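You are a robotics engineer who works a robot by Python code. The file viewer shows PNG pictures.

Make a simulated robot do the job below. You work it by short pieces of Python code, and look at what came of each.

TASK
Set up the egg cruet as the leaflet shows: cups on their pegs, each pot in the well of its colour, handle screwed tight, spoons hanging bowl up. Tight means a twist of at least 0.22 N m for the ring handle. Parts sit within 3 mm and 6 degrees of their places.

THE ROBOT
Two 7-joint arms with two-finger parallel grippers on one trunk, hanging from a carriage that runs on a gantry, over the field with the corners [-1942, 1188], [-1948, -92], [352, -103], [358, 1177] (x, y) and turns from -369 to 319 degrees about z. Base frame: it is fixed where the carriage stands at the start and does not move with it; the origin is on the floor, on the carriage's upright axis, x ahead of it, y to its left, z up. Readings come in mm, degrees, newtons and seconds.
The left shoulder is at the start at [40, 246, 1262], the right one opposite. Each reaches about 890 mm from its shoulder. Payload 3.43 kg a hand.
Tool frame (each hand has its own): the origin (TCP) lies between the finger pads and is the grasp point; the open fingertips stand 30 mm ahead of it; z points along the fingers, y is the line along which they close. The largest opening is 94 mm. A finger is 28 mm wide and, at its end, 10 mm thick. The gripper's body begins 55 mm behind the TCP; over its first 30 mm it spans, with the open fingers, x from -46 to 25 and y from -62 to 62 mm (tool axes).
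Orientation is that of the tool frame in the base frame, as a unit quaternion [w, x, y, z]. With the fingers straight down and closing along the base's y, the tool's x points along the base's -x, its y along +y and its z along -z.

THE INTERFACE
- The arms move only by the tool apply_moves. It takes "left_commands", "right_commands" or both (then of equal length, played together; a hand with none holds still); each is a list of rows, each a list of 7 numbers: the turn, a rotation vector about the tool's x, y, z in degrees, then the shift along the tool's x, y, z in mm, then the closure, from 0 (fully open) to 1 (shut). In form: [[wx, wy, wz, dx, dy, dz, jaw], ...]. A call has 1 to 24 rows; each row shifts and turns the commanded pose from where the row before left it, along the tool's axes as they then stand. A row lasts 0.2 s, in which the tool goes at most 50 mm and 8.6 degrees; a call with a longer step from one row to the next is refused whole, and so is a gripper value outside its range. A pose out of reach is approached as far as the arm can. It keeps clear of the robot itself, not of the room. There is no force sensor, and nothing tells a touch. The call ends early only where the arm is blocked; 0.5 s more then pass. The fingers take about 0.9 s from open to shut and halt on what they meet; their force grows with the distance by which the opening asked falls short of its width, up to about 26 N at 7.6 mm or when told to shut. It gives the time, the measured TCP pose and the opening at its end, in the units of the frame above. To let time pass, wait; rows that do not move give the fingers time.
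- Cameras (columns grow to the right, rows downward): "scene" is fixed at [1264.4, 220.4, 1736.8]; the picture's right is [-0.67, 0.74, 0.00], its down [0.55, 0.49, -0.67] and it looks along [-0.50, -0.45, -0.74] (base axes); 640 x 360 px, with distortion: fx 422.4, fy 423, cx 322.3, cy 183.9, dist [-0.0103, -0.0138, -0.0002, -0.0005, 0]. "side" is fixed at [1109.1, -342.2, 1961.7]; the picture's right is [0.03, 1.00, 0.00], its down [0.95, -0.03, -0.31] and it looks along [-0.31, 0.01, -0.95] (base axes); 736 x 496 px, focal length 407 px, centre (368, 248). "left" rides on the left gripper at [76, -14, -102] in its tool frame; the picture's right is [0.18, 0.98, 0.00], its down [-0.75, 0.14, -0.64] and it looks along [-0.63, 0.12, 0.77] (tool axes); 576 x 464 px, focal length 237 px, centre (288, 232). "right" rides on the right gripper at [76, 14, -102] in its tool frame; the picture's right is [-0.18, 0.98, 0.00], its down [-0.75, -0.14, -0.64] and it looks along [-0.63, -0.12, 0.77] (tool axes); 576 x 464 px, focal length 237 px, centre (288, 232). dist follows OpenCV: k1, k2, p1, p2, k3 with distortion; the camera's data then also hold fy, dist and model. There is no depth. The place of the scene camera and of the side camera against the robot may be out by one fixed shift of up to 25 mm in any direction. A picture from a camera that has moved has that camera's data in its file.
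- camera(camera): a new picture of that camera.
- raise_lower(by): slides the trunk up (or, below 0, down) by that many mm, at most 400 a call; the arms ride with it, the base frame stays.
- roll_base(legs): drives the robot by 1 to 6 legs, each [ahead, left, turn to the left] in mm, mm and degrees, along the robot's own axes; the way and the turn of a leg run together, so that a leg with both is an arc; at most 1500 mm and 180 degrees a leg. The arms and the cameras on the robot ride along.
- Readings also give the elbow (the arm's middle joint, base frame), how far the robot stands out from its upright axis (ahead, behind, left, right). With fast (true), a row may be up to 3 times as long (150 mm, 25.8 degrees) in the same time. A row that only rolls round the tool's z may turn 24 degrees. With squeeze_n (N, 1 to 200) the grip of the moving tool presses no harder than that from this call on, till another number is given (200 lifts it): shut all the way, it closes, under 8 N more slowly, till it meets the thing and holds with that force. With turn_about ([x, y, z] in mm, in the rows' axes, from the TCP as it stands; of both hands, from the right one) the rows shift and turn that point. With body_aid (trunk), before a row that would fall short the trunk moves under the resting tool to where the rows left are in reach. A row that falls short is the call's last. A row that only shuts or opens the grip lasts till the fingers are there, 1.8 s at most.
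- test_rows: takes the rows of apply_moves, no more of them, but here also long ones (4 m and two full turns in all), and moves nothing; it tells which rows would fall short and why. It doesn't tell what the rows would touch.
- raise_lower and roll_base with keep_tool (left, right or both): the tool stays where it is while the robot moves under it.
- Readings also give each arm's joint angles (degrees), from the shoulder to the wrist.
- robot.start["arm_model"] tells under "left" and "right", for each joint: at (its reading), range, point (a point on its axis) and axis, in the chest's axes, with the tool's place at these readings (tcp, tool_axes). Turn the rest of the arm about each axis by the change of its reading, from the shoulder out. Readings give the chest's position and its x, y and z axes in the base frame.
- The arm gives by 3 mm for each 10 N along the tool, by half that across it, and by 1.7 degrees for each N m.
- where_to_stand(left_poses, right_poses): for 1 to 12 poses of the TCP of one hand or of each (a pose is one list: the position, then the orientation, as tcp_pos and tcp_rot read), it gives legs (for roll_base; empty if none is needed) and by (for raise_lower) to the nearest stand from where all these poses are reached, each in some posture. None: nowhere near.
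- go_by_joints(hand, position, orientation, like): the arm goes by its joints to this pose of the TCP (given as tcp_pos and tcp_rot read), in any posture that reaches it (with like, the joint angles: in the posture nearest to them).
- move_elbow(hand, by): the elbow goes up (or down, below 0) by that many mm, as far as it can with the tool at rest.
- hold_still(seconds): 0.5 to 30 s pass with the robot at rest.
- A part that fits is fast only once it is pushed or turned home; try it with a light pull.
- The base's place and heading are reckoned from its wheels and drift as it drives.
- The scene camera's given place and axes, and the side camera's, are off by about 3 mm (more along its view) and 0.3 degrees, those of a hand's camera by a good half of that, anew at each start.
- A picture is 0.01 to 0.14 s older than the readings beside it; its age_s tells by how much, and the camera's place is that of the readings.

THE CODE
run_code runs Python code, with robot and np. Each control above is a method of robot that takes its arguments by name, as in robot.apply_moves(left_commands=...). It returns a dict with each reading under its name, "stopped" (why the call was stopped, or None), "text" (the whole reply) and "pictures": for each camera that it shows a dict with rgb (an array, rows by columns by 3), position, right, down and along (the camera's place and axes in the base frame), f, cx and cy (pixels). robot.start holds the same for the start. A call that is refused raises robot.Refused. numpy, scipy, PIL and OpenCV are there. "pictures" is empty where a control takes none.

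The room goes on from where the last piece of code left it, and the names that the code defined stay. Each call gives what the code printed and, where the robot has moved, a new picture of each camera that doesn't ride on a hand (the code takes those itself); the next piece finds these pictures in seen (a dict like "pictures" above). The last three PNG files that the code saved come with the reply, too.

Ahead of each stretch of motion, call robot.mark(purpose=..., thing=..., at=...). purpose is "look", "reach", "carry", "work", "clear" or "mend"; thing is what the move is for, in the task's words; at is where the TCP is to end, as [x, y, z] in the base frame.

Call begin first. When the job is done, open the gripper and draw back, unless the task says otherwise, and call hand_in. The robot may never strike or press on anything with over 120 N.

Request:
begin()

```text
The code runs in /workdir/runs/start0.
time: 0.0
left_tcp_pos: [504.5, 118.6, 1152.7]
left_tcp_rot: [0.0, 0.0, 1.0, 0.0]
left_finger_gap: 94.0
left_joint angles: [121.7, 22.3, -108.0, 92.8, -83.6, 28.8, 157.5]
left_elbow: [325.3, 347.2, 1426.0]
right_tcp_pos: [417.0, -333.3, 1180.8]
right_tcp_rot: [-0.001, 0.0, 1.0, 0.0]
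right_finger_gap: 94.2
right_joint angles: [-20.6, 135.8, 30.6, 116.3, -70.0, 37.9, 144.0]
right_elbow: [153.2, -468.5, 1487.5]
trunk travel left (down, up): [-575.0, 206.0]
robot x, y, heading: [-0.5, 1.4, -0.1]
stands out: [554.0, 94.0, 422.0, 555.0]
chest position: [0.3, 0.2, 1262.8]
chest axes: [[1.0, 0.0, 0.0], [0.0, 1.0, 0.0], [0.0, 0.0, 1.0]]
at 0 s; pictures: scene, side
```

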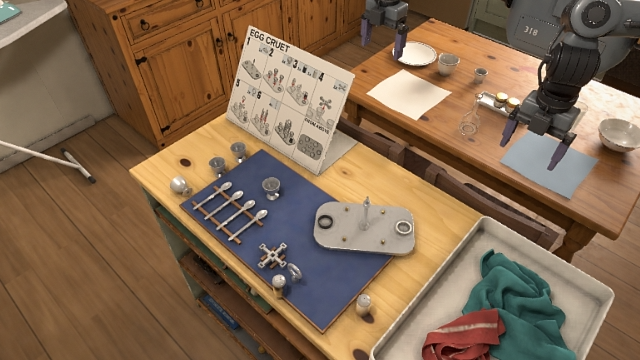

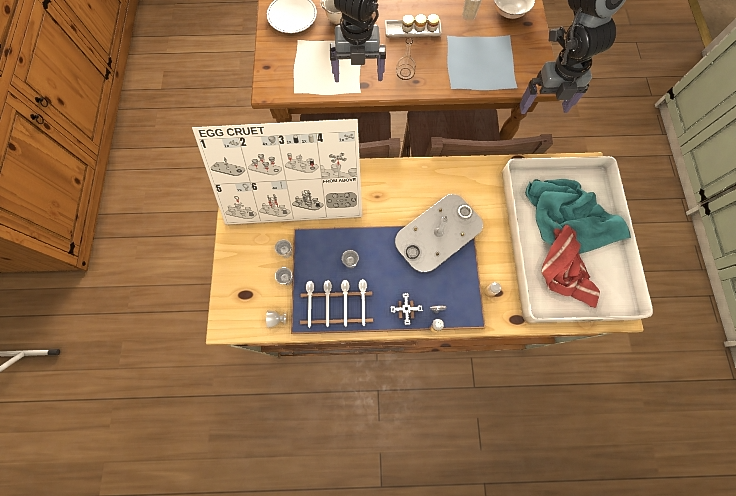

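```python
from PIL import Image
import cv2, json
print(robot.start.keys())
for k,v in robot.start.items():
    if k not in ('pictures','text'): print(k, v)
P=robot.start['pictures']
for k,v in P.items():
    print(k,{a:b for a,b in v.items() if a!='rgb'})
def crop(rgb,box,s,name):
    x0,y0,x1,y1=box
    im=Image.fromarray(rgb[y0:y1,x0:x1]).resize((int((x1-x0)*s),int((y1-y0)*s)),Image.BICUBIC)
    im.save(name)
crop(P['scene']['rgb'],(215,15,375,185),6,'a.png')
crop(P['side']['rgb'],(185,110,375,235),6,'b.png')
crop(P['side']['rgb'],(250,180,520,345),5,'c.png')
```

```text
dict_keys(['stopped', 'text', 'time', 'left_tcp_pos', 'left_tcp_rot', 'left_finger_gap', 'left_joint angles', 'left_elbow', 'right_tcp_pos', 'right_tcp_rot', 'right_finger_gap', 'right_joint angles', 'right_elbow', 'trunk travel left (down, up)', 'robot x, y, heading', 'stands out', 'chest position', 'chest axes', 'pictures', 'arm_model'])
stopped None
time 0.0
left_tcp_pos [504.5, 118.6, 1152.7]
left_tcp_rot [0.0, 0.0, 1.0, 0.0]
left_finger_gap 94.0
left_joint angles [121.7, 22.3, -108.0, 92.8, -83.6, 28.8, 157.5]
left_elbow [325.3, 347.2, 1426.0]
right_tcp_pos [417.0, -333.3, 1180.8]
right_tcp_rot [-0.001, 0.0, 1.0, 0.0]
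right_finger_gap 94.2
right_joint angles [-20.6, 135.8, 30.6, 116.3, -70.0, 37.9, 144.0]
right_elbow [153.2, -468.5, 1487.5]
trunk travel left (down, up) [-575.0, 206.0]
robot x, y, heading [-0.5, 1.4, -0.1]
stands out [554.0, 94.0, 422.0, 555.0]
chest position [0.3, 0.2, 1262.8]
chest axes [[1.0, 0.0, 0.0], [0.0, 1.0, 0.0], [0.0, 0.0, 1.0]]
arm_model {'left': {'at': [121.71, 22.31, -107.98, 92.83, -83.65, 28.82, 157.47], 'range': [[-66.0, 170.0], [-23.0, 147.0], [-147.0, 147.0], [2.0, 144.0], [-84.0, 84.0], [-115.0, 115.0], [-172.0, 172.0]], 'point': [[40.0, 173.2, 0.0], [40.0, 246.2, 0.0], [120.0, 284.8, 49.4], [321.3, 347.3, 162.5], [468.3, 103.7, 150.2], [503.1, 118.1, 81.7], [503.1, 118.1, 26.7]], 'axis': [[0.0, -1.0, 0.0], [-0.5256, 0.0, 0.8507], [-0.787, -0.3796, -0.4863], [0.4002, 0.2856, -0.8708], [-0.8093, -0.3356, -0.4821], [-0.383, 0.9237, -0.0001], [0.0, 0.0001, 1.0]], 'slides': [False, False, False, False, False, False, False], 'tcp': [503.1, 118.1, -108.3], 'tool_axes': [[-1.0, 0.0001, 0.0], [0.0001, 1.0, -0.0001], [0.0, -0.0001, -1.0]]}, 'right': {'at': [-20.57, 135.76, 30.64, 116.3, -70.02, 37.93, 144.01], 'range': [[-66.0, 170.0], [-23.0, 147.0], [-147.0, 147.0], [2.0, 144.0], [-84.0, 84.0], [-115.0, 115.0], [-172.0, 172.0]], 'point': [[40.0, -173.2, 0.0], [40.0, -246.2, 0.0], [65.6, -317.1, 68.2], [154.4, -471.1, 228.2], [378.9, -305.5, 171.1], [417.7, -333.8, 109.5], [417.7, -333.8, 54.5]], 'axis': [[0.0, -1.0, 0.0], [-0.9363, 0.0, 0.3513], [0.2517, -0.6977, 0.6707], [-0.2662, 0.6164, 0.7411], [0.6378, -0.4638, 0.6149], [0.5882, 0.8087, -0.0003], [0.0, -0.0003, -1.0]], 'slides': [False, False, False, False, False, False, False], 'tcp': [417.7, -333.9, -80.5], 'tool_axes': [[-1.0, 0.0007, 0.0], [0.0007, 1.0, -0.0003], [0.0, -0.0003, -1.0]]}}
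scene {'position': array([1264.4,  220.4, 1736.8]), 'right': array([-0.6699,  0.7425,  0.    ]), 'down': array([ 0.5487,  0.495 , -0.6737]), 'along': array([-0.5002, -0.4513, -0.739 ]), 'f': 422.4, 'cx': 322.3, 'cy': 183.9, 'fy': 423.0, 'dist': array([-0.0103, -0.0138, -0.0002, -0.0005,  0.    ]), 'model': 'radial', 'age_s': 0.082}
right {'position': array([ 340. , -319. , 1282.7]), 'right': array([ 0.185 ,  0.9828, -0.0012]), 'down': array([ 0.7539, -0.1411,  0.6417]), 'along': array([ 0.6304, -0.1196, -0.767 ]), 'f': 236.9, 'cx': 288.0, 'cy': 232.0, 'age_s': 0.024}
left {'position': array([ 425.4,  105.5, 1258.3]), 'right': array([-1.843e-01,  9.829e-01, -1.000e-04]), 'down': array([0.7527, 0.1412, 0.643 ]), 'along': array([ 0.6321,  0.1184, -0.7658]), 'f': 236.9, 'cx': 288.0, 'cy': 232.0, 'age_s': 0.027}
side {'position': array([1109.1, -342.2, 1961.7]), 'right': array([0.0323, 0.9995, 0.    ]), 'down': array([ 0.9512, -0.0308, -0.307 ]), 'along': array([-0.3069,  0.0099, -0.9517]), 'f': 407.4, 'cx': 368.0, 'cy': 248.0, 'age_s': 0.104}
at 0 s; pictures: a.png, b.png, c.png
```

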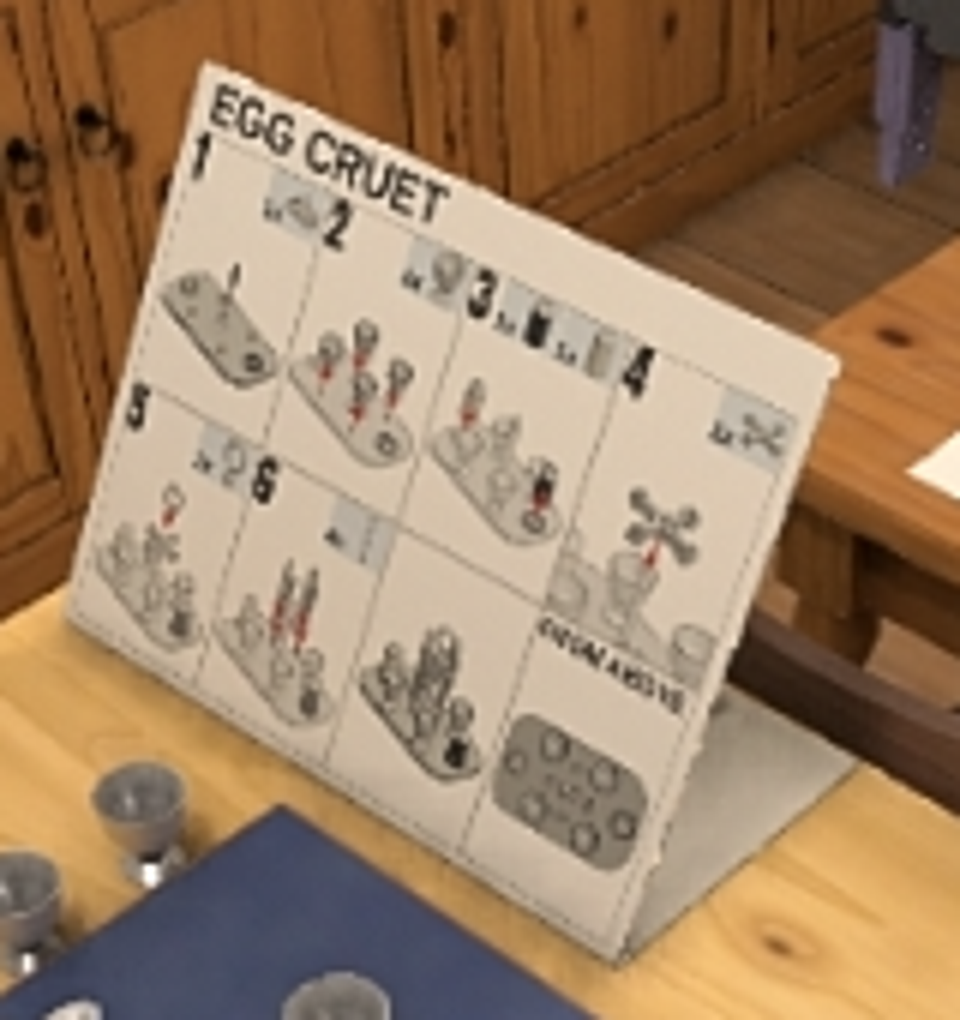

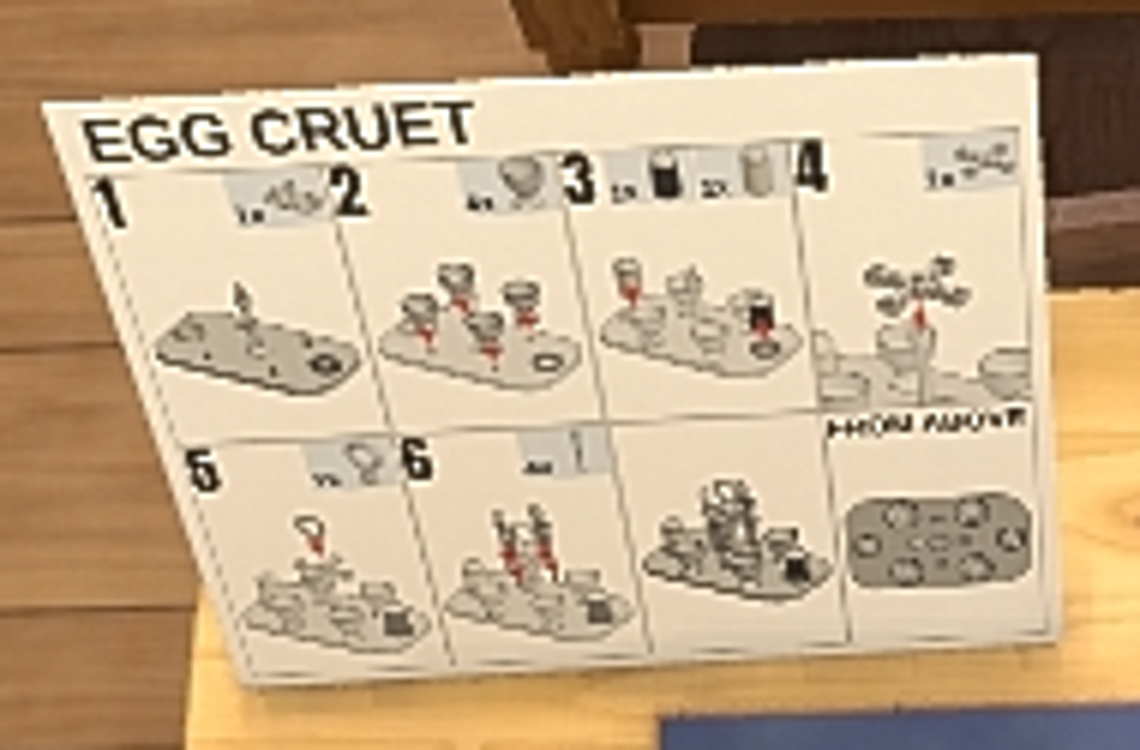

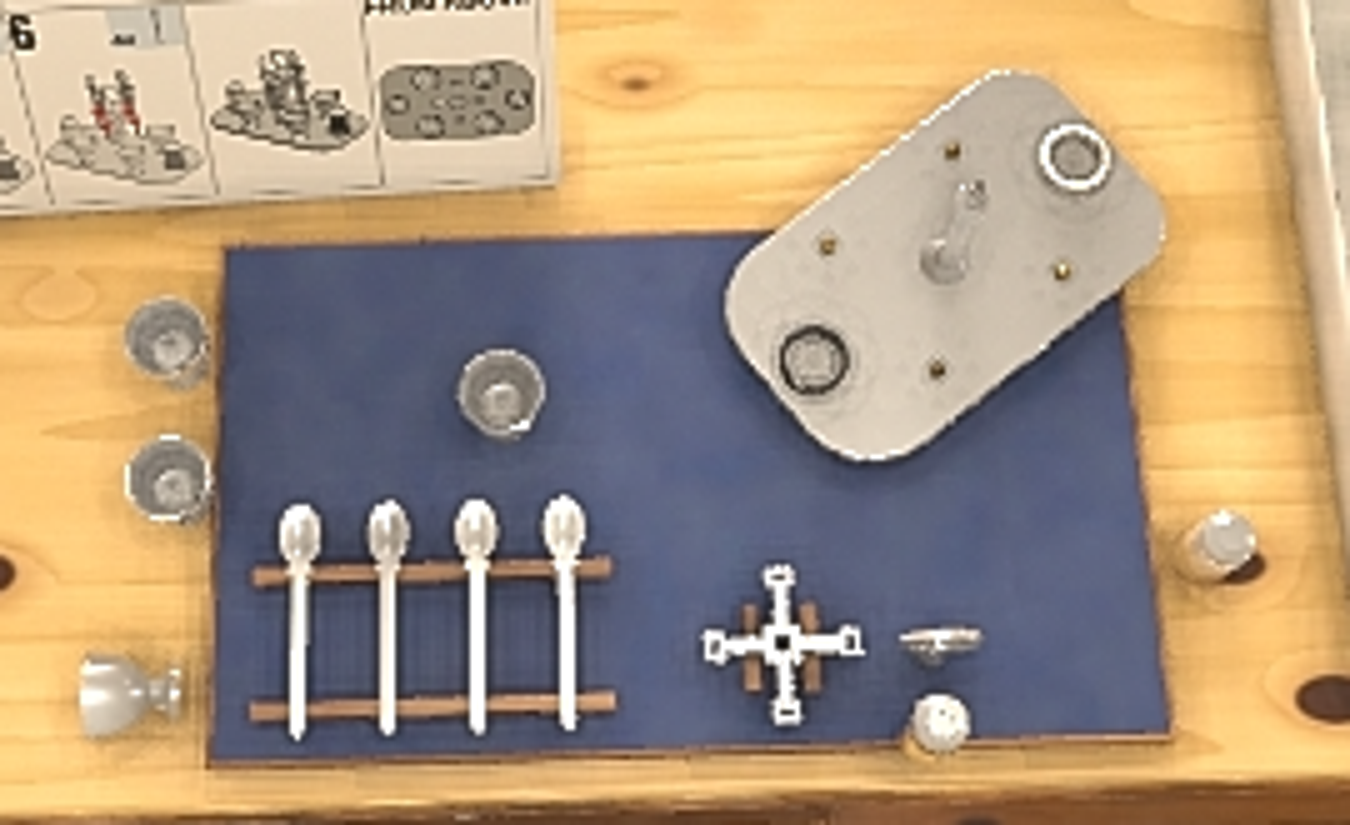

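```python
crop(P['scene']['rgb'],(160,130,430,340),5,'a.png')
Image.fromarray(P['left']['rgb']).resize((1152,928),Image.BICUBIC).save('b.png')
Image.fromarray(P['right']['rgb']).resize((1152,928),Image.BICUBIC).save('c.png')
```

```text
at 0 s; pictures: a.png, b.png, c.png
```

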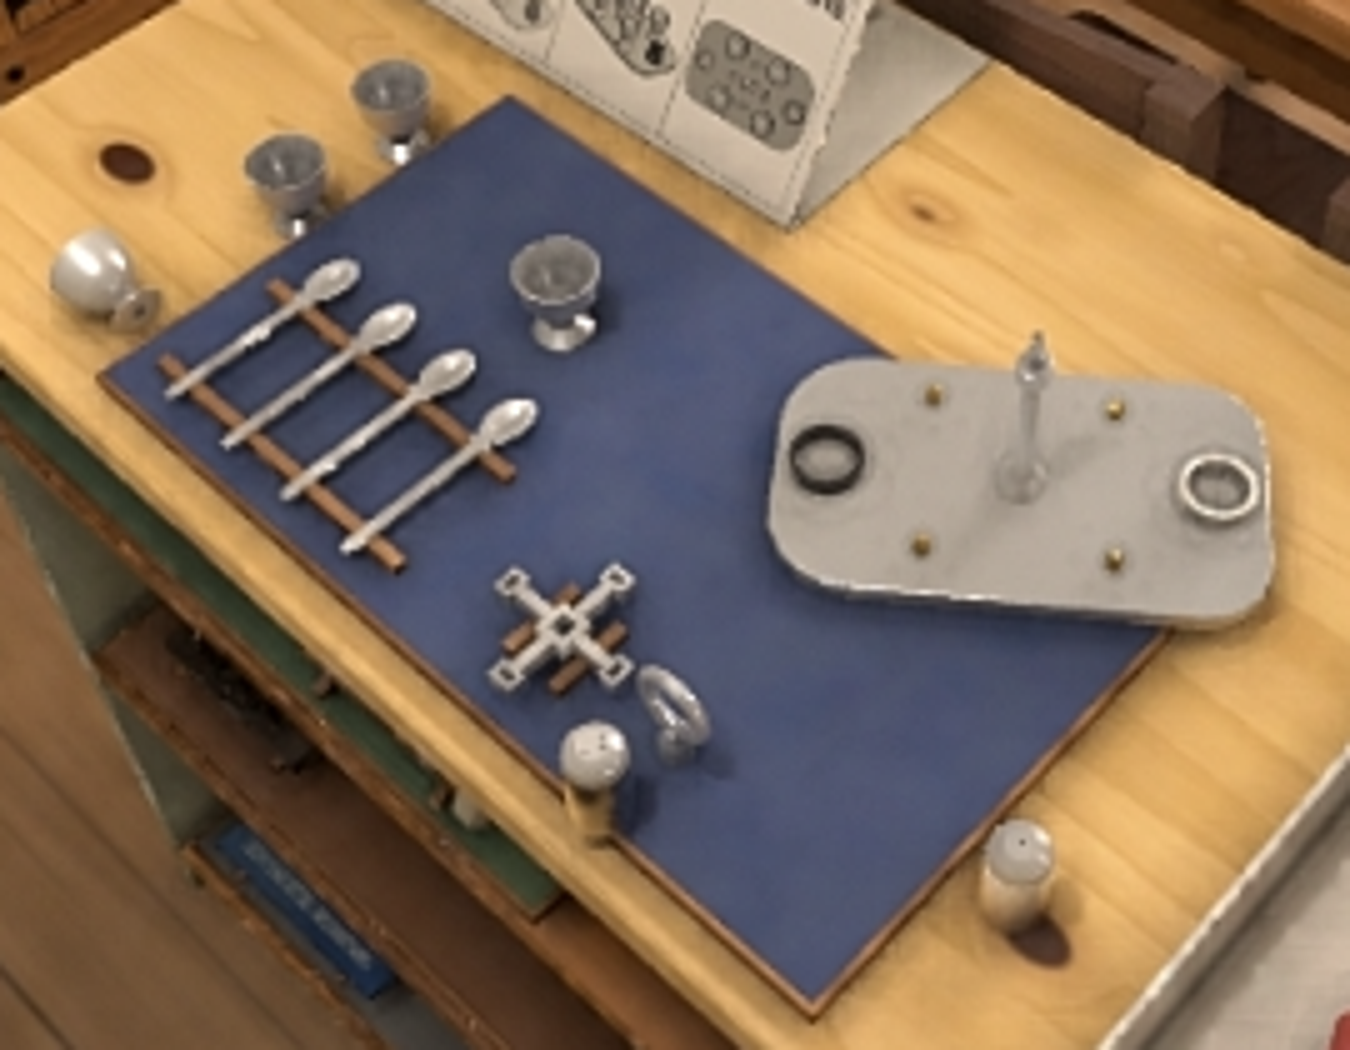

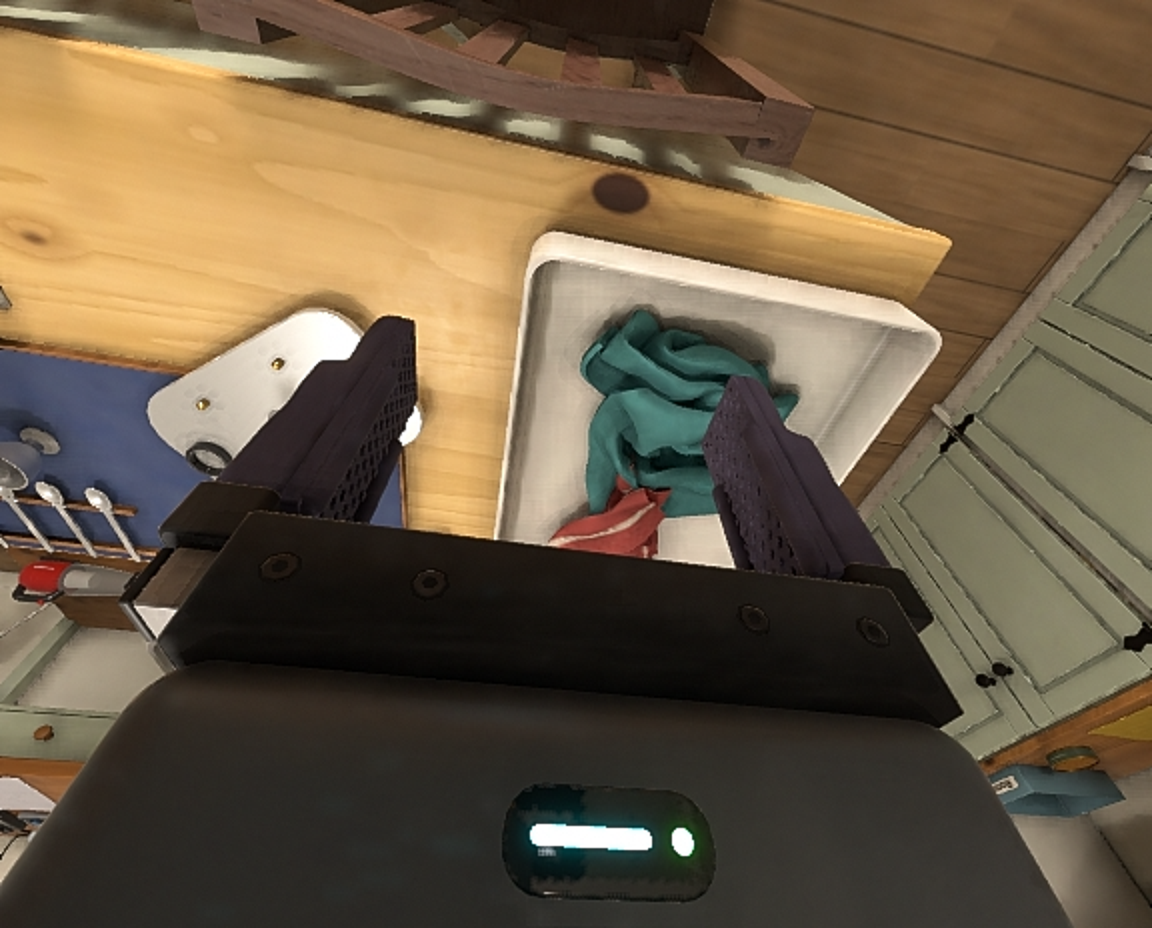

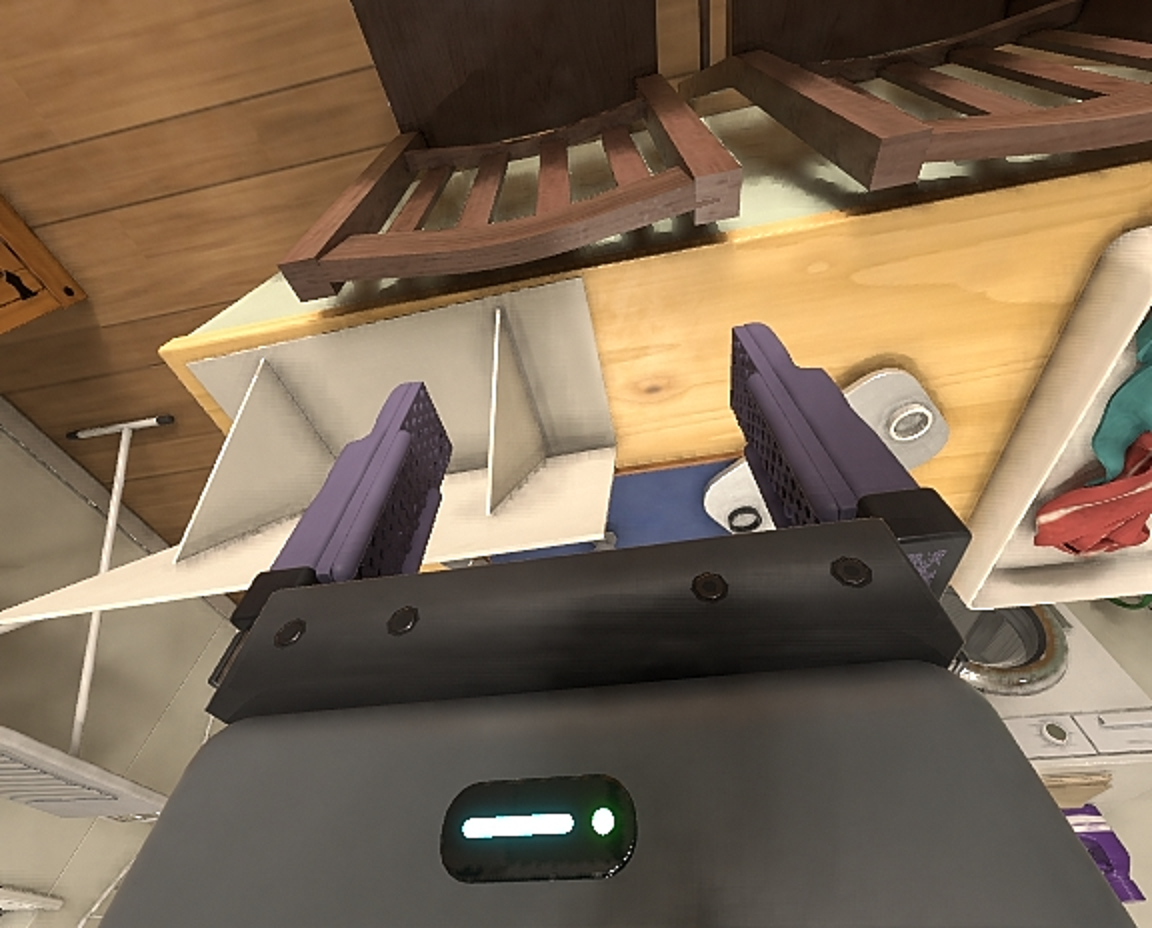

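```python
from scipy.spatial.transform import Rotation as Rot
from scipy.optimize import least_squares
np.set_printoptions(precision=2,suppress=True,linewidth=150)
def ray(c,u,v):
    f=c['f'];fy=c.get('fy',f)
    x=(u-c['cx'])/f;y=(v-c['cy'])/fy
    if 'dist' in c and c['dist'] is not None:
        p=cv2.undistortPoints(np.array([[[x,y]]],float),np.eye(3),np.array(c['dist'],float))[0,0];x,y=p
    d=np.array(c['along'])+x*np.array(c['right'])+y*np.array(c['down'])
    return np.array(c['position'],float),d/np.linalg.norm(d)
def proj(c,p):
    p=np.atleast_2d(np.array(p,float))-np.array(c['position'])
    z=p@np.array(c['along']);x=p@np.array(c['right'])/z;y=p@np.array(c['down'])/z
    if 'dist' in c and c['dist'] is not None:
        k1,k2,p1,p2,k3=c['dist'];r2=x*x+y*y
        s=1+k1*r2+k2*r2*r2+k3*r2**3
        x,y=x*s+2*p1*x*y+p2*(r2+2*x*x),y*s+p1*(r2+2*y*y)+2*p2*x*y
    return np.stack([c['cx']+c['f']*x,c['cy']+c.get('fy',c['f'])*y],-1).squeeze()
def tri(obs):
    A=np.zeros((3,3));b=np.zeros(3);R=[]
    for c,u,v in obs:
        o,d=ray(c,u,v);M=np.eye(3)-np.outer(d,d);A+=M;b+=M@o;R.append((o,M))
    p=np.linalg.solve(A,b)
    return p,np.array([np.linalg.norm(M@(p-o)) for o,M in R])
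def onz(c,u,v,z):
    o,d=ray(c,u,v);return o+d*(z-o[2])/d[2]
sc=P['scene'];sd=P['side']
S=lambda u,v:(sc,160+u/5,130+v/5)
D=lambda u,v:(sd,250+u/5,180+v/5)
feat={
'pegA':(S(1115,409),D(953,151)),
'pegB':(S(933,395),D(828,245)),
'pegC':(S(1114,559),D(1062,271)),
'pegD':(S(922,545),D(937,370)),
'wellK':(S(828,458),D(814,360)),
'wellW':(S(1218,487),D(1074,157)),
'posttop':(S(1038,335),D(978,186)),
'postbase':(S(1021,480),D(944,260)),
'cup1':(S(555,270),D(502,393)),
'cup2':(S(391,88),D(166,338)),
'cup3':(S(286,163),D(168,478)),
'cup4foot':(S(135,310),D(178,692)),
'cross':(S(564,625),D(783,643)),
'pepper':(S(595,748),D(941,720)),
'salt':(S(1022,845),D(1226,537)),
'ringtop':(S(672,678),D(941,636)),
'mat1':(S(511,95),D(224,247)),
'mat2':(S(97,378),D(208,767)),
'mat3':(S(814,1018),D(1171,740)),
'sp1tip':(S(169,396),D(297,738)),
'sp1bowl':(S(333,279),D(299,533)),
'sp4tip':(S(345,550),D(569,729)),
'sp4bowl':(S(511,419),D(564,523)),
}
F={}
for k,o in feat.items():
    p,e=tri(o);F[k]=p;print(k,p,e)
# leaflet
for k,o in {'lTL':((sc,215+205/6,15+62/6),(sd,185+42/6,110+102/6)),'lTR':((sc,215+840/6,15+358/6),(sd,185+1036/6,110+55/6)),'lBR':((sc,215+620/6,15+962/6),(sd,185+1060/6,110+642/6)),'lBL':((sc,215+65/6,15+615/6),(sd,185+245/6,110+688/6))}.items():
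    print(k,*tri(o))
L=P['left'];R_=P['right']
print('pegA hand',tri([feat['pegA'][0],feat['pegA'][1],(L,278/2,364/2)]), proj(L,F['pegA'])*2, proj(L,F['pegB'])*2, proj(L,F['wellK'])*2)
print(proj(R_,F['wellK'])*2,proj(R_,F['wellW'])*2)
```

```text
pegA [ 654.29 -119.27  883.58] [0.08 0.08]
pegB [ 709.64 -194.94  883.47] [0.25 0.25]
pegC [729.04 -64.23 882.8 ] [0.05 0.05]
pegD [ 784.71 -139.33  881.9 ] [0.14 0.14]
wellK [ 777.62 -207.46  884.97] [0.1 0.1]
wellW [660.9  -50.74 885.05] [0.03 0.03]
posttop [ 718.78 -130.    989.61] [0.16 0.16]
postbase [ 718.86 -129.22  878.34] [0.2 0.2]
cup1 [ 800.69 -379.24  918.07] [0.07 0.07]
cup2 [ 759.98 -561.91  906.31] [0.19 0.19]
cup3 [ 838.75 -558.55  905.94] [0.13 0.13]
cup4foot [ 949.41 -555.55  878.27] [1.09 1.09]
cross [ 934.42 -234.43  884.73] [0.66 0.66]
pepper [ 981.87 -160.26  919.35] [0.8 0.8]
salt [888.05   1.65 904.43] [0.41 0.41]
ringtop [ 938.81 -157.25  926.1 ] [0.78 0.78]
mat1 [ 693.91 -537.99  869.85] [0.51 0.51]
mat2 [ 987.78 -540.69  867.18] [1.05 1.05]
mat3 [988.3  -26.88 856.9 ] [0.29 0.29]
sp1tip [ 974.72 -491.8   879.83] [0.03 0.03]
sp1bowl [ 865.15 -491.93  880.56] [0.09 0.09]
sp4tip [ 974.72 -349.02  878.55] [0.27 0.27]
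sp4bowl [ 864.48 -348.65  878.98] [0.7 0.7]
lTL [ 522.22 -743.36 1125.19] [0.32 0.32]
lTR [ 510.13 -347.46 1121.82] [0.85 0.85]
lBR [ 656.81 -345.35  860.99] [1.99 1.99]
lBL [ 672.61 -735.79  870.32] [1.1 1.1]
pegA hand (array([ 661.3 , -115.61,  892.11]), array([0.82, 6.39, 6.82])) [268.26 346.56] [193.95 387.64] [201.68 444.78]
[735.49 513.22] [898.53 413.05]
at 0 s; pictures: none, as the robot has not moved
```

```python
ob=[(L,'pegA',278,364),(L,'pegB',202,404),(L,'wellK',207,457),(R_,'wellK',745,518),(R_,'wellW',909,421)]
def res(t):
    return np.concatenate([proj(c,F[k]+t)-np.array([u,v])/2 for c,k,u,v in ob])
r=least_squares(res,[0,0,0]);print(r.x,r.fun)
SH=r.x
print(robot.test_rows.__doc__)
print([m for m in dir(robot) if not m.startswith('_')])
crop(P['side']['rgb'],(380,280,520,345),9,'a.png')
crop(P['scene']['rgb'],(245,230,385,330),9,'b.png')
crop(P['scene']['rgb'],(305,185,425,265),10,'c.png')
```

```text
[8.85 8.64 7.34] [-0.48 -1.23  0.18 -1.19  1.18  0.23 -0.37  1.9   0.19  1.04]
None
['Refused', 'start']
at 0 s; pictures: a.png, b.png, c.png
```

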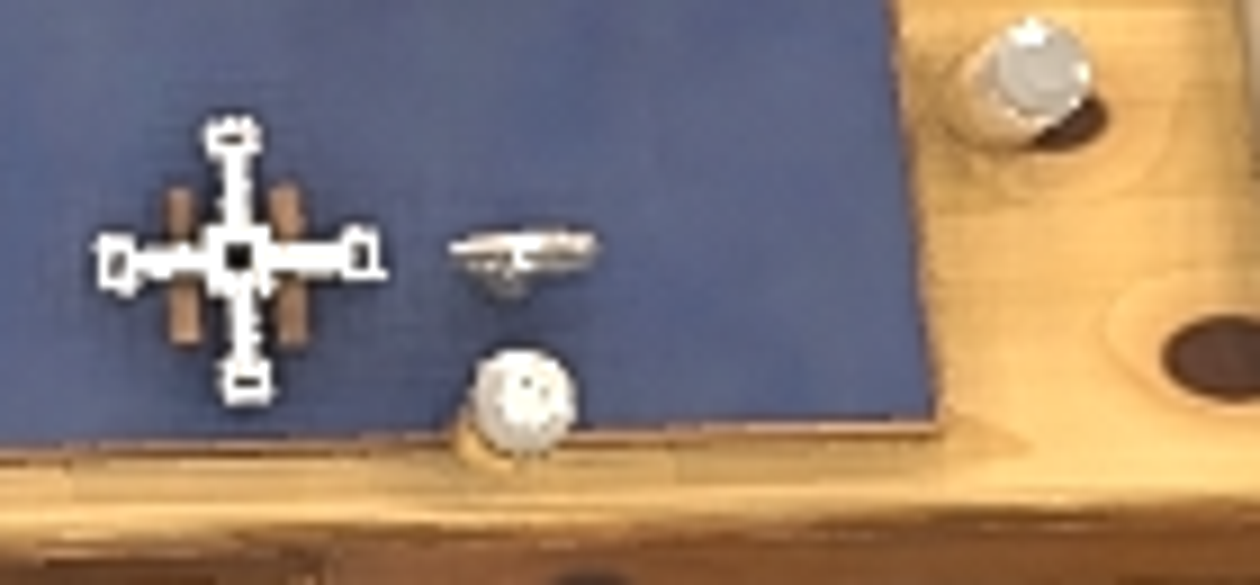

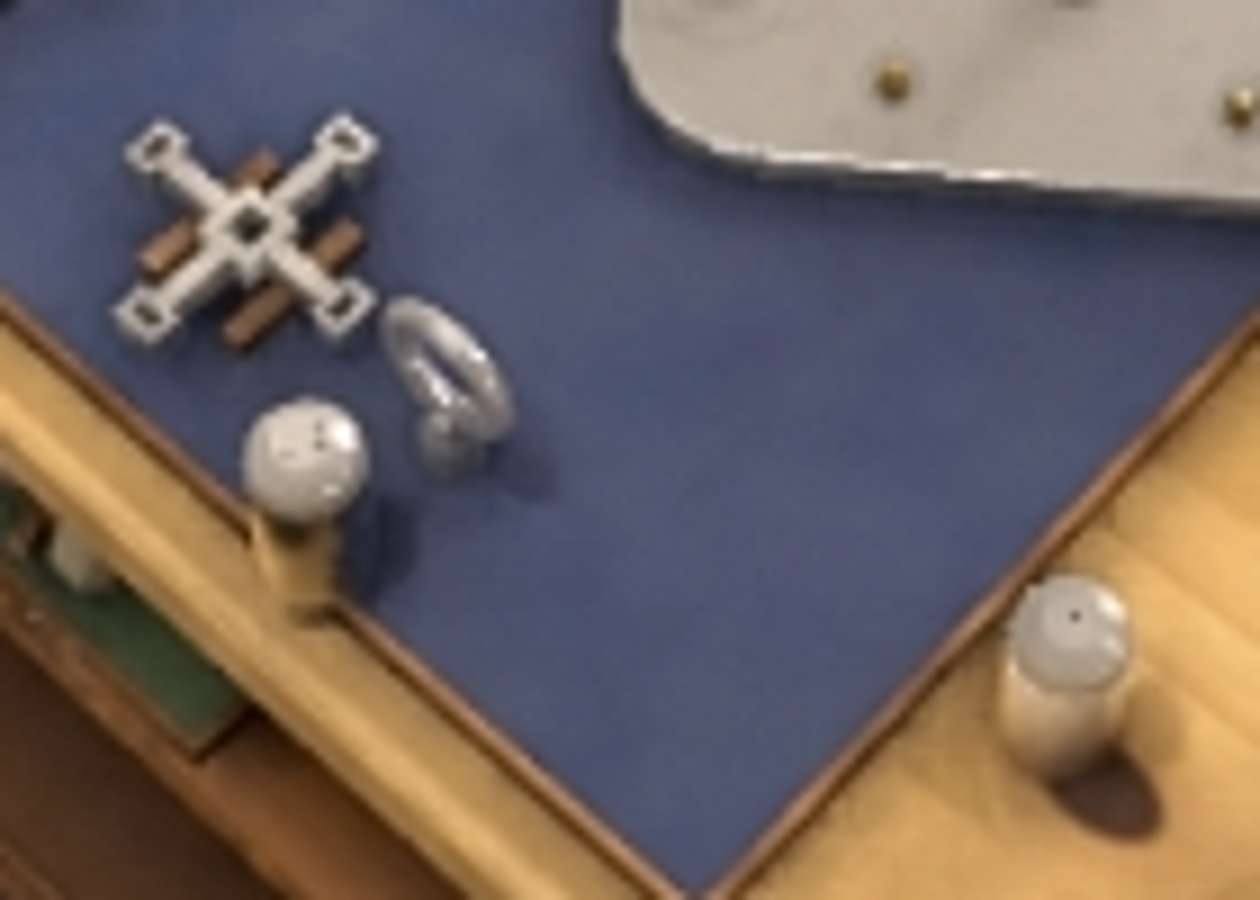

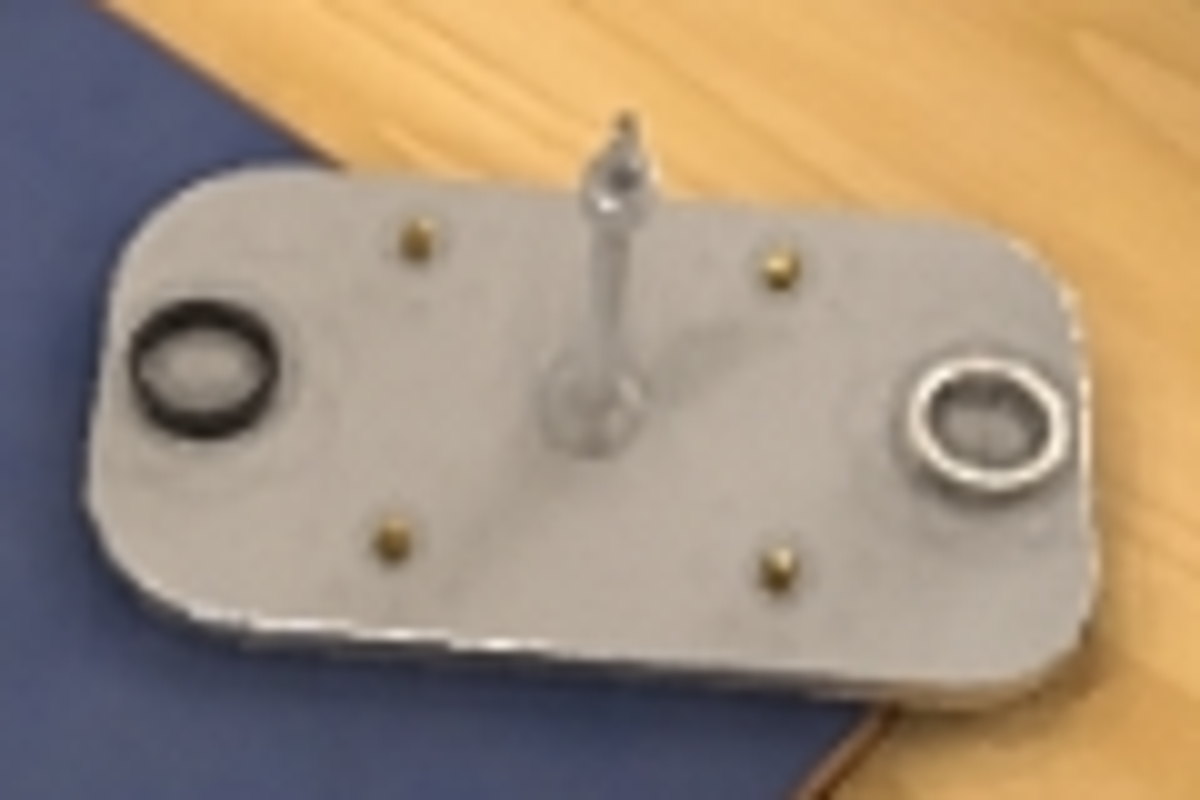

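```python
AM=robot.start['arm_model']
def rodr(a,t):
    K=np.array([[0,-a[2],a[1]],[a[2],0,-a[0]],[-a[1],a[0],0]]);return np.eye(3)+np.sin(t)*K+(1-np.cos(t))*K@K
MD={}
for h in AM:
    m=AM[h];ax=np.array(m['axis']);ax/=np.linalg.norm(ax,axis=1)[:,None]
    MD[h]=dict(at=np.array(m['at']),rng=np.array(m['range']),pt=np.array(m['point']),ax=ax,tcp=np.array(m['tcp']),R=Rot.from_matrix(np.array(m['tool_axes']).T).as_matrix())
def fk(h,q,full=False):
    m=MD[h];R=np.eye(3);t=np.zeros(3);pts=[];axs=[]
    for i in range(7):
        pts.append(R@m['pt'][i]+t);axs.append(R@m['ax'][i])
        Ri=rodr(m['ax'][i],np.radians(q[i]-m['at'][i]));ti=m['pt'][i]-Ri@m['pt'][i]
        t=R@ti+t;R=R@Ri
    p=R@m['tcp']+t;Rt=R@m['R']
    if full: return p,Rt,np.array(pts),np.array(axs)
    return p,Rt
def Rz(d): return Rot.from_euler('z',d,degrees=True).as_matrix()
def Ry(d): return Rot.from_euler('y',d,degrees=True).as_matrix()
def Rx(d): return Rot.from_euler('x',d,degrees=True).as_matrix()
R0=np.diag([-1.,1,-1])
def ori(yaw,tilt=0): return Rz(yaw)@Ry(-tilt)@R0
def q2R(q): return Rot.from_quat([q[1],q[2],q[3],q[0]]).as_matrix()
def R2q(R):
    x,y,z,w=Rot.from_matrix(R).as_quat();return [float(w),float(x),float(y),float(z)]
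def ik(h,p,R,q0,stand,iters=60,center=0.0):
    # stand=(x,y,z,heading)
    Rb=Rz(stand[3]);pl=Rb.T@(np.array(p,float)-np.array(stand[:3]));Rl=Rb.T@R
    m=MD[h];q=np.array(q0,float);lo,hi=m['rng'].T;mid=(lo+hi)/2;half=(hi-lo)/2
    for it in range(iters):
        pp,RR,pts,axs=fk(h,q,True)
        e=np.r_[(pl-pp)/300,cv2.Rodrigues(Rl@RR.T)[0].ravel()]
        J=np.vstack([np.cross(axs,pp-pts).T/300,axs.T])
        n=np.linalg.norm(e)
        if n<2e-4 and (center==0 or it>25): break
        if n>0.5:e*=0.5/n
        Ji=J.T@np.linalg.inv(J@J.T+1e-3*np.eye(6))
        dq=Ji@e
        if center and it<iters-8:
            g=-((q-mid)/half)**5
            nv=np.linalg.svd(J)[2][-1]
            dq+=center*nv*(nv@g)
        q=np.clip(q+np.degrees(dq),lo,hi)
    return q,n
def margin(h,q):
    lo,hi=MD[h]['rng'].T;return np.minimum(q-lo,hi-q)
for h in MD:
    p,R,pts,axs=fk(h,np.zeros(7),True);print(h,p,R,pts,axs,sep='\n')
print(robot.where_to_stand(right_poses=[[810,-370,930]+R2q(ori(0)),[958,-570,930]+R2q(ori(-90,-45))]))
print(robot.test_rows(right_commands=[[0,0,0,-200,0,0,0]]))
for k,o in {'tubNL':((sc,484,216),(sd,505,160)),'tubNR':((sc,614,291),(sd,615,157))}.items(): print(k,*tri(o))
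```

```text
left
[  40.09  246.27 -890.03]
[[-1.  0.  0.]
 [ 0.  1. -0.]
 [-0. -0. -1.]]
[[  40.    173.2     0.  ]
 [  40.    246.2     0.  ]
 [  39.98  246.22 -101.64]
 [  71.25  246.27 -338.79]
 [  40.01  246.27 -621.86]
 [  40.05  246.28 -700.03]
 [  40.06  246.27 -755.03]]
[[ 0. -1.  0.]
 [ 1.  0. -0.]
 [-0.  0.  1.]
 [-0. -1.  0.]
 [ 1. -0.  0.]
 [-0. -1.  0.]
 [-0.  0.  1.]]
right
[  40.09 -246.23 -889.9 ]
[[-1. -0.  0.]
 [-0.  1.  0.]
 [-0.  0. -1.]]
[[  40.   -173.2     0.  ]
 [  40.   -246.2     0.  ]
 [  40.02 -246.23 -101.65]
 [  71.34 -246.22 -338.76]
 [  40.07 -246.21 -621.79]
 [  40.07 -246.16 -699.9 ]
 [  40.08 -246.17 -754.9 ]]
[[ 0. -1.  0.]
 [-1.  0. -0.]
 [ 0.  0. -1.]
 [ 0. -1. -0.]
 [-1. -0.  0.]
 [ 0. -1. -0.]
 [ 0.  0. -1.]]
{'stopped': None, 'text': 'legs: [[351.8, -100.1, 0.0], [0.0, 0.0, 30.0]]\nby: -100.0', 'legs': [[351.8, -100.1, 0.0], [0.0, 0.0, 30.0]], 'by': -100.0, 'pictures': {}}
{'stopped': None, 'text': 'right hand would fall short: row 1 (row 1: joint 2, 5 at its end (1 is at the shoulder); short by 52.0 mm and 1.0 degrees; another posture of the arm reaches the last pose; with body_aid the robot looks for a place from which the rows are in reach)', 'right hand would fall short': 'row 1 (row 1: joint 2, 5 at its end (1 is at the shoulder); short by 52.0 mm and 1.0 degrees; another posture of the arm reaches the last pose; with body_aid the robot looks for a place from which the rows are in reach)', 'pictures': {}}
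tubNL [504.21  83.09 895.76] [1.09 1.09]
tubNR [517.04 395.75 914.44] [0.62 0.62]
at 0 s; pictures: scene, side
```

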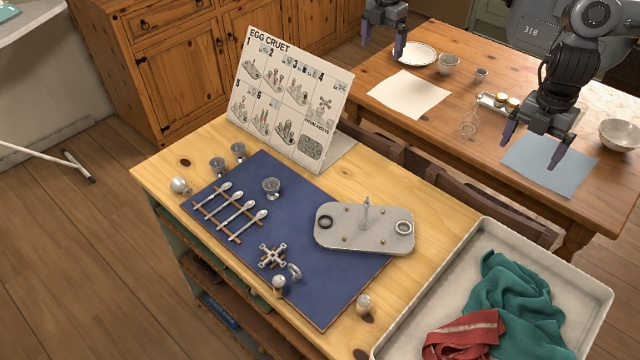

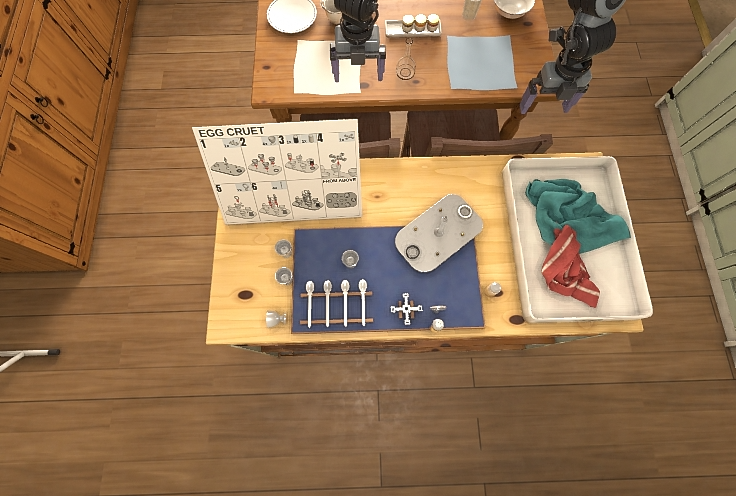

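```python
import time
G={k:v+SH for k,v in F.items()}
LEAF=np.array([[522,-743,1125],[510,-347,1122],[660,-345,862],[672,-740,862]])+SH
_u=np.linspace(0,1,14)
LP=np.array([(1-b)*((1-a)*LEAF[0]+a*LEAF[1])+b*((1-a)*LEAF[3]+a*LEAF[2]) for a in _u for b in _u])
def armpts(h,q,stand):
    p,R,pts,axs=fk(h,q,True)
    Rb=Rz(stand[3]);o=np.array(stand[:3],float)
    out=[]
    for a,b,r in [(pts[1],pts[3],60),(pts[3],pts[4],52),(pts[4],pts[5],48),(pts[5],p-85*R[:,2],45)]:
        for s in np.linspace(0,1,7): out.append(np.r_[Rb@(a+(b-a)*s)+o,r])
    out.append(np.r_[Rb@(p+R@np.array([80,0,-105]))+o,28])
    return np.array(out)
def clear(h,q,stand):
    A=armpts(h,q,stand)
    d=np.linalg.norm(A[:,None,:3]-LP[None],axis=2).min(1)-A[:,3]
    return min(d.min(),(A[:,2]-A[:,3]-875).min())
def allik(h,p,R,stand,step=6):
    # analytic over q7
    sg=1 if h=='left' else -1
    Rb=Rz(stand[3]);pl=Rb.T@(np.array(p,float)-np.array(stand[:3]));Rl=Rb.T@R
    Sh=np.array([40,246.2*sg,0]);sols=[]
    q6s=np.radians(np.linspace(-115,115,93))
    W=pl-190*Rl[:,2]
    a=np.hypot(31.25,338.8);b=np.hypot(31.25,283.05);al=np.arctan2(31.25,338.8);be=np.arctan2(31.25,283.05)
    for q7 in np.arange(-171,172,step):
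        R6=Rl@R0.T@Rz(-q7*sg)
        c,s=np.cos(q6s),np.sin(q6s)
        # R5=R6@Ry(+q6)
        X5=np.outer(c,R6[:,0])-np.outer(s,R6[:,2]);Z5=np.outer(s,R6[:,0])+np.outer(c,R6[:,2])
        P5=W+78.15*Z5;V=Sh-P5;d=np.linalg.norm(V,axis=1)
        ok=d<a+b-0.01
        gam=np.arccos(np.clip((a*a+b*b-d*d)/(2*a*b),-1,1));q4=np.pi-gam+al+be
        ang=np.arccos(np.clip((b*b+d*d-a*a)/(2*b*d),-1,1))
        f=np.einsum('ij,ij->i',V,X5)/d-np.sin(be+ang)*1
        for sgn in (0,):
            idx=np.where(ok[:-1]&ok[1:]&(f[:-1]*f[1:]<0))[0]
            for i in idx:
                w=f[i]/(f[i]-f[i+1]);q6=q6s[i]+w*(q6s[1]-q6s[0])
                R5=R6@Ry(np.degrees(q6));p5=W+78.15*R5[:,2];v=R5.T@(Sh-p5);dd=np.linalg.norm(v)
                th5=np.degrees(np.arctan2(v[1],v[2]))   # R5=R4@Rx(th5)
                R4=R5@Rx(-th5)
                g=np.arccos(np.clip((a*a+b*b-dd*dd)/(2*a*b),-1,1));qq4=np.degrees(np.pi-g+al+be)
                R3=R4@Ry(qq4)
                e=Rot.from_matrix(R3).as_euler('YXZ',degrees=True)
                for ee in (e,np.array([e[0]+180,180-e[1],e[2]+180])):
                    q=np.array([-ee[0],ee[1]*sg,ee[2]*sg,qq4,th5*sg,np.degrees(q6),q7]);q=(q+180)%360-180
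                    if margin(h,q).min()>0: sols.append(q)
    return np.array(sols)
st0=(0.3,0.2,1262.8,0)
s=allik('right',robot.start['right_tcp_pos'],ori(0),st0);print(len(s))
for q in s[::2]: print(q,fk('right',q)[0]+st0[:3])
```

```text
1
[-15.86 141.84  21.58 117.71 -59.6   40.77 147.  ] [ 417.1  -333.23 1180.75]
at 0 s; pictures: none, as the robot has not moved
```

```python
_a=np.hypot(31.25,338.8);_b=np.hypot(31.25,283.05);_al=np.arctan2(31.25,338.8);_be=np.arctan2(31.25,283.05)
Q6=np.radians(np.linspace(-115,115,78));Q7=np.radians(np.linspace(-172,172,116))
def bR(ax,t):
    c,s=np.cos(t),np.sin(t);M=np.zeros(t.shape+(3,3));i,j=(ax+1)%3,(ax+2)%3
    M[...,ax,ax]=1;M[...,i,i]=c;M[...,j,j]=c;M[...,i,j]=-s;M[...,j,i]=s;return M
_g6,_g7=np.meshgrid(Q6,Q7,indexing='ij')
_RR={sg:bR(2,-_g7*sg)@bR(1,_g6) for sg in (1,-1)}
def allik(h,p,R,stand):
    sg=1 if h=='left' else -1
    Rb=Rz(stand[3]);pl=Rb.T@(np.array(p,float)-np.array(stand[:3]));Rl=Rb.T@R
    Sh=np.array([40,246.2*sg,0]);W=pl-190*Rl[:,2];B=Rl@R0.T
    w=B.T@(Sh-W)
    v=np.einsum('abij,i->abj',_RR[sg],w)-np.array([0,0,78.15]);d=np.linalg.norm(v,axis=-1)
    ok=(d<_a+_b-0.01)
    f=v[...,0]/d-np.sin(_be+np.arccos(np.clip((_b*_b+d*d-_a*_a)/(2*_b*d),-1,1)))
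    i,j=np.where(ok[:-1]&ok[1:]&(f[:-1]*f[1:]<0));t=f[i,j]/(f[i,j]-f[i+1,j]);q6=Q6[i]+t*(Q6[1]-Q6[0]);q7=Q7[j]
    i,j=np.where(ok[:,:-1]&ok[:,1:]&(f[:,:-1]*f[:,1:]<0));t=f[i,j]/(f[i,j]-f[i,j+1]);q6=np.r_[q6,Q6[i]];q7=np.r_[q7,Q7[j]+t*(Q7[1]-Q7[0])]
    if len(q6)==0: return np.zeros((0,7))
    RR=bR(2,-q7*sg)@bR(1,q6);v=np.einsum('aij,i->aj',RR,w)-np.array([0,0,78.15]);dd=np.linalg.norm(v,axis=1)
    th5=np.arctan2(v[:,1],v[:,2]);q4=np.pi-np.arccos(np.clip((_a*_a+_b*_b-dd*dd)/(2*_a*_b),-1,1))+_al+_be
    R3=B@RR@bR(0,-th5)@bR(1,q4)
    e=Rot.from_matrix(R3).as_euler('YXZ',degrees=True);out=[]
    for ee in (e,np.c_[e[:,0]+180,180-e[:,1],e[:,2]+180]):
        q=np.c_[-ee[:,0],ee[:,1]*sg,ee[:,2]*sg,np.degrees(q4),np.degrees(th5)*sg,np.degrees(q6),np.degrees(q7)];q=(q+180)%360-180
        out.append(q[margin(h,q).min(1)>0])
    return np.vstack(out)
def best(h,p,R,stand,cl=15,n=1):
    s=allik(h,p,R,stand)
    if len(s)==0: return None,-1,-1
    m=margin(h,s);m[:,3]=np.minimum(s[:,3]-12,144-s[:,3]);m=m.min(1)
    o=np.argsort(-m)
    for i in o[::max(1,len(o)//25)]:
        c=clear(h,s[i],stand)
        if c>cl: return s[i],m[i],c
    return None,-2,-2
s=allik('right',robot.start['right_tcp_pos'],ori(0),st0);print(len(s))
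s=allik('left',robot.start['left_tcp_pos'],ori(0),st0);print(len(s),s[0],fk('left',s[0])[0]+st0[:3])
C0=G['postbase'].copy();ang0=-53.3
def u2(a): return np.array([np.cos(np.radians(a)),np.sin(np.radians(a)),0])
t0=time.time()
for hd in (-45,-30,-15,0,15,30):
  for z in (1160,1260,1360,1450):
    st=(350,-98,z,hd);line=''
    for h in ('right','left'):
        line+=' | '+h[0]+':'
        for p,R in [((810,-370,925),ori(0)),((769,-553,925),ori(0)),((848,-550,925),ori(0)),((958,-590,910),ori(-90,-45)),((990,-152,925),ori(0)),((897,10,925),ori(0)),((728,-121,1040),ori(0)),((865,-483,900),ori(180,-45)),((865,-483,900),ori(0,45)),((865,-340,900),ori(0,45))]:
            q,m,c=best(h,p,R,st);line+='%4d'%m
        line+='  sp'
        for k in range(4):
            a=ang0+90*k;p=C0+u2(a)*50+[0,0,140]
            q,m,c=best(h,p,ori(a,-45),st);line+='%4d'%m
    print(hd,z,line)
print(time.time()-t0)
```

```text
8
10 [ 127.21   20.55 -116.46   94.46  -75.53   33.49  160.03] [ 504.44  118.42 1152.62]
-45 1160  | r:   2  15  -2  -1  -1  -1  -1  -2  -2  -2  sp  -1  -1  -1  21 | l:  19   6   8  -1  12  11  -1   8  -2  -2  sp   0  11  -1   1
-45 1260  | r:   0  14  -1  -1  -1  -1  -1  11  -2  -2  sp  -1  -1  -1  24 | l:  18   6   9  -1  13  14  -1  20  -2  -2  sp   6  14  -1   5
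-45 1360  | r:  -1   8  -1  -1  -1  -1  -1  15  -2  -2  sp  -1  -1  -1  30 | l:  14   6  -1  -1  13  18   1  27  -2  -2  sp   7  20  -1   6
-45 1450  | r:  -1  -1  -1  -1  -1  -1  -1   2  -2  -2  sp  -1  -1  -1  33 | l:  21  -1  -1  -1  24  24  11  12  -2  -2  sp   9  11   5   2
-30 1160  | r:  22  18  14  -1  -1  -1   6  11  -2  -2  sp  18  -1  -1  12 | l:  16  -1  -1  -1   8   6   9  12  -2  -2  sp  -1  21  -1   8
-30 1260  | r:  23  21  17  -1  -1  -1   5  21  -2  -2  sp  15  -1  -1  14 | l:  14  -1  -1  -1  10   6   7  11  -2  -2  sp   5  24  -1   4
-30 1360  | r:  21  24   8  -1  -1  -1   4  27  -2  -2  sp  11  -1  -1  21 | l:  10  -1  -1  -1  16  14  13  -1  -1  -2  sp   6  19  -1  -1
-30 1450  | r:  17  22  -1  -1  -1  -1   6  35  -2  -2  sp   5  -1   2  31 | l:  16  -1  -1  -1  31  23  16  -1  -1  -2  sp   5  14   8   0
-15 1160  | r:  20  14  14  -1  -1  -1  11   6  -2  -2  sp  35  -1  -1   1 | l:  -1  -1  -1  -1  14   7  19  -1  -1  -2  sp  -1  32  -1   2
-15 1260  | r:  21  20  20  -1  -1  -1   8  15  -2  -2  sp  29  -1  -1   5 | l:  -1  -1  -1  -1  17  10  19  -1  -1  -2  sp  -1  26  -1  -1
-15 1360  | r:  23  24  24  -1  -1  -1   5  25  -2  -2  sp  23  -1  -1  12 | l:  -1  -1  -1  -1  20  17  16  -1  -1  -2  sp  -1  20   1  -1
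-15 1450  | r:  28  30  29  -1  -1  -1   6  44  -2  -2  sp  18  -1  -1  23 | l:  -1  -1  -1  -1  15  24  11  -1  -1  -2  sp  -1  16  13  -1
0 1160  | r:  15  23  17  -2  -2   2  14  21  -2  -2  sp  35  -1  -1  -1 | l:  -1  -1  -1  -1   1  14  17  -1  -1  -2  sp  -1  29  -1  -1
0 1260  | r:  20  19  17  -1  13   0  12   7  -2  -2  sp  32  -1  -1  -1 | l:  -1  -1  -1  -1   2  16  17  -1  -1  -2  sp  -1  23   1  -1
0 1360  | r:  25  23  25  -1  14   1  10  42  -2  -2  sp  26  -1  -1   4 | l:  -1  -1  -1  -1  -1  21  13  -1  -1  -1  sp  -1  19  11  -1
0 1450  | r:  29  33  32  -1  -1  -1   6  58  -2  -2  sp  21  -1  -1  16 | l:  -1  -1  -1  -1  -1  27   8  -1  -1  -1  sp  -1  14  21  -1
15 1160  | r:  -2  -2  -2  -2  -2  -2  -2  -2  -2  -2  sp  -2  -1  -2  -1 | l:  -1  -1  -1  -1  -1  15   9  -1  -1  -1  sp  -1  22   9  -1
15 1260  | r:  15  28  33  14  18   5  14  21  -2  -2  sp  26   2   1  -1 | l:  -1  -1  -1  -1  -1  14   5  -1  -1  -1  sp  -1  19  12  -1
15 1360  | r:  24  37  23  -1  23  12  12  34  -2  -2  sp  26   3  -1  -1 | l:  -1  -1  -1  -1  -1  10   2  -1  -1  -1  sp  -1  15  20  -1
15 1450  | r:  30  39  36  -1  28  19   8  51  -2  -2  sp  21  -1  -1   5 | l:  -1  -1  -1  -1  -1   8   5  -1  -1  -1  sp  -1   9  30   2
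30 1160  | r:  -2  -2  -2  -2  -2  -2  -2  -2  -2  -1  sp  -2  -2  -2  -1 | l:  -1  -1  -1  -1  -1  -1   0  -1  -1  -1  sp  -1   2  19  -1
30 1260  | r:  14  23  31  25  14   4   1  19  -2  -2  sp  14   8   6  -1 | l:  -1  -1  -1  -1  -1  -1  -1  -1  -1  -1  sp  -1  -1  22  -1
30 1360  | r:  25  33  43   8  20   9   7  32  -2  -2  sp  22   8   5  -1 | l:  -1  -1  -1  -1  -1  -1  -1  -1  -1  -1  sp  -1  -1  30  -1
30 1450  | r:  37  44  51  -1  27  24  12  47  -2  -2  sp  17   9   4   5 | l:  -1  -1  -1  -1  -1  -1   1  -1  -1  -1  sp  -1  -1  39   6
4.665653467178345
at 0 s; pictures: none, as the robot has not moved
```

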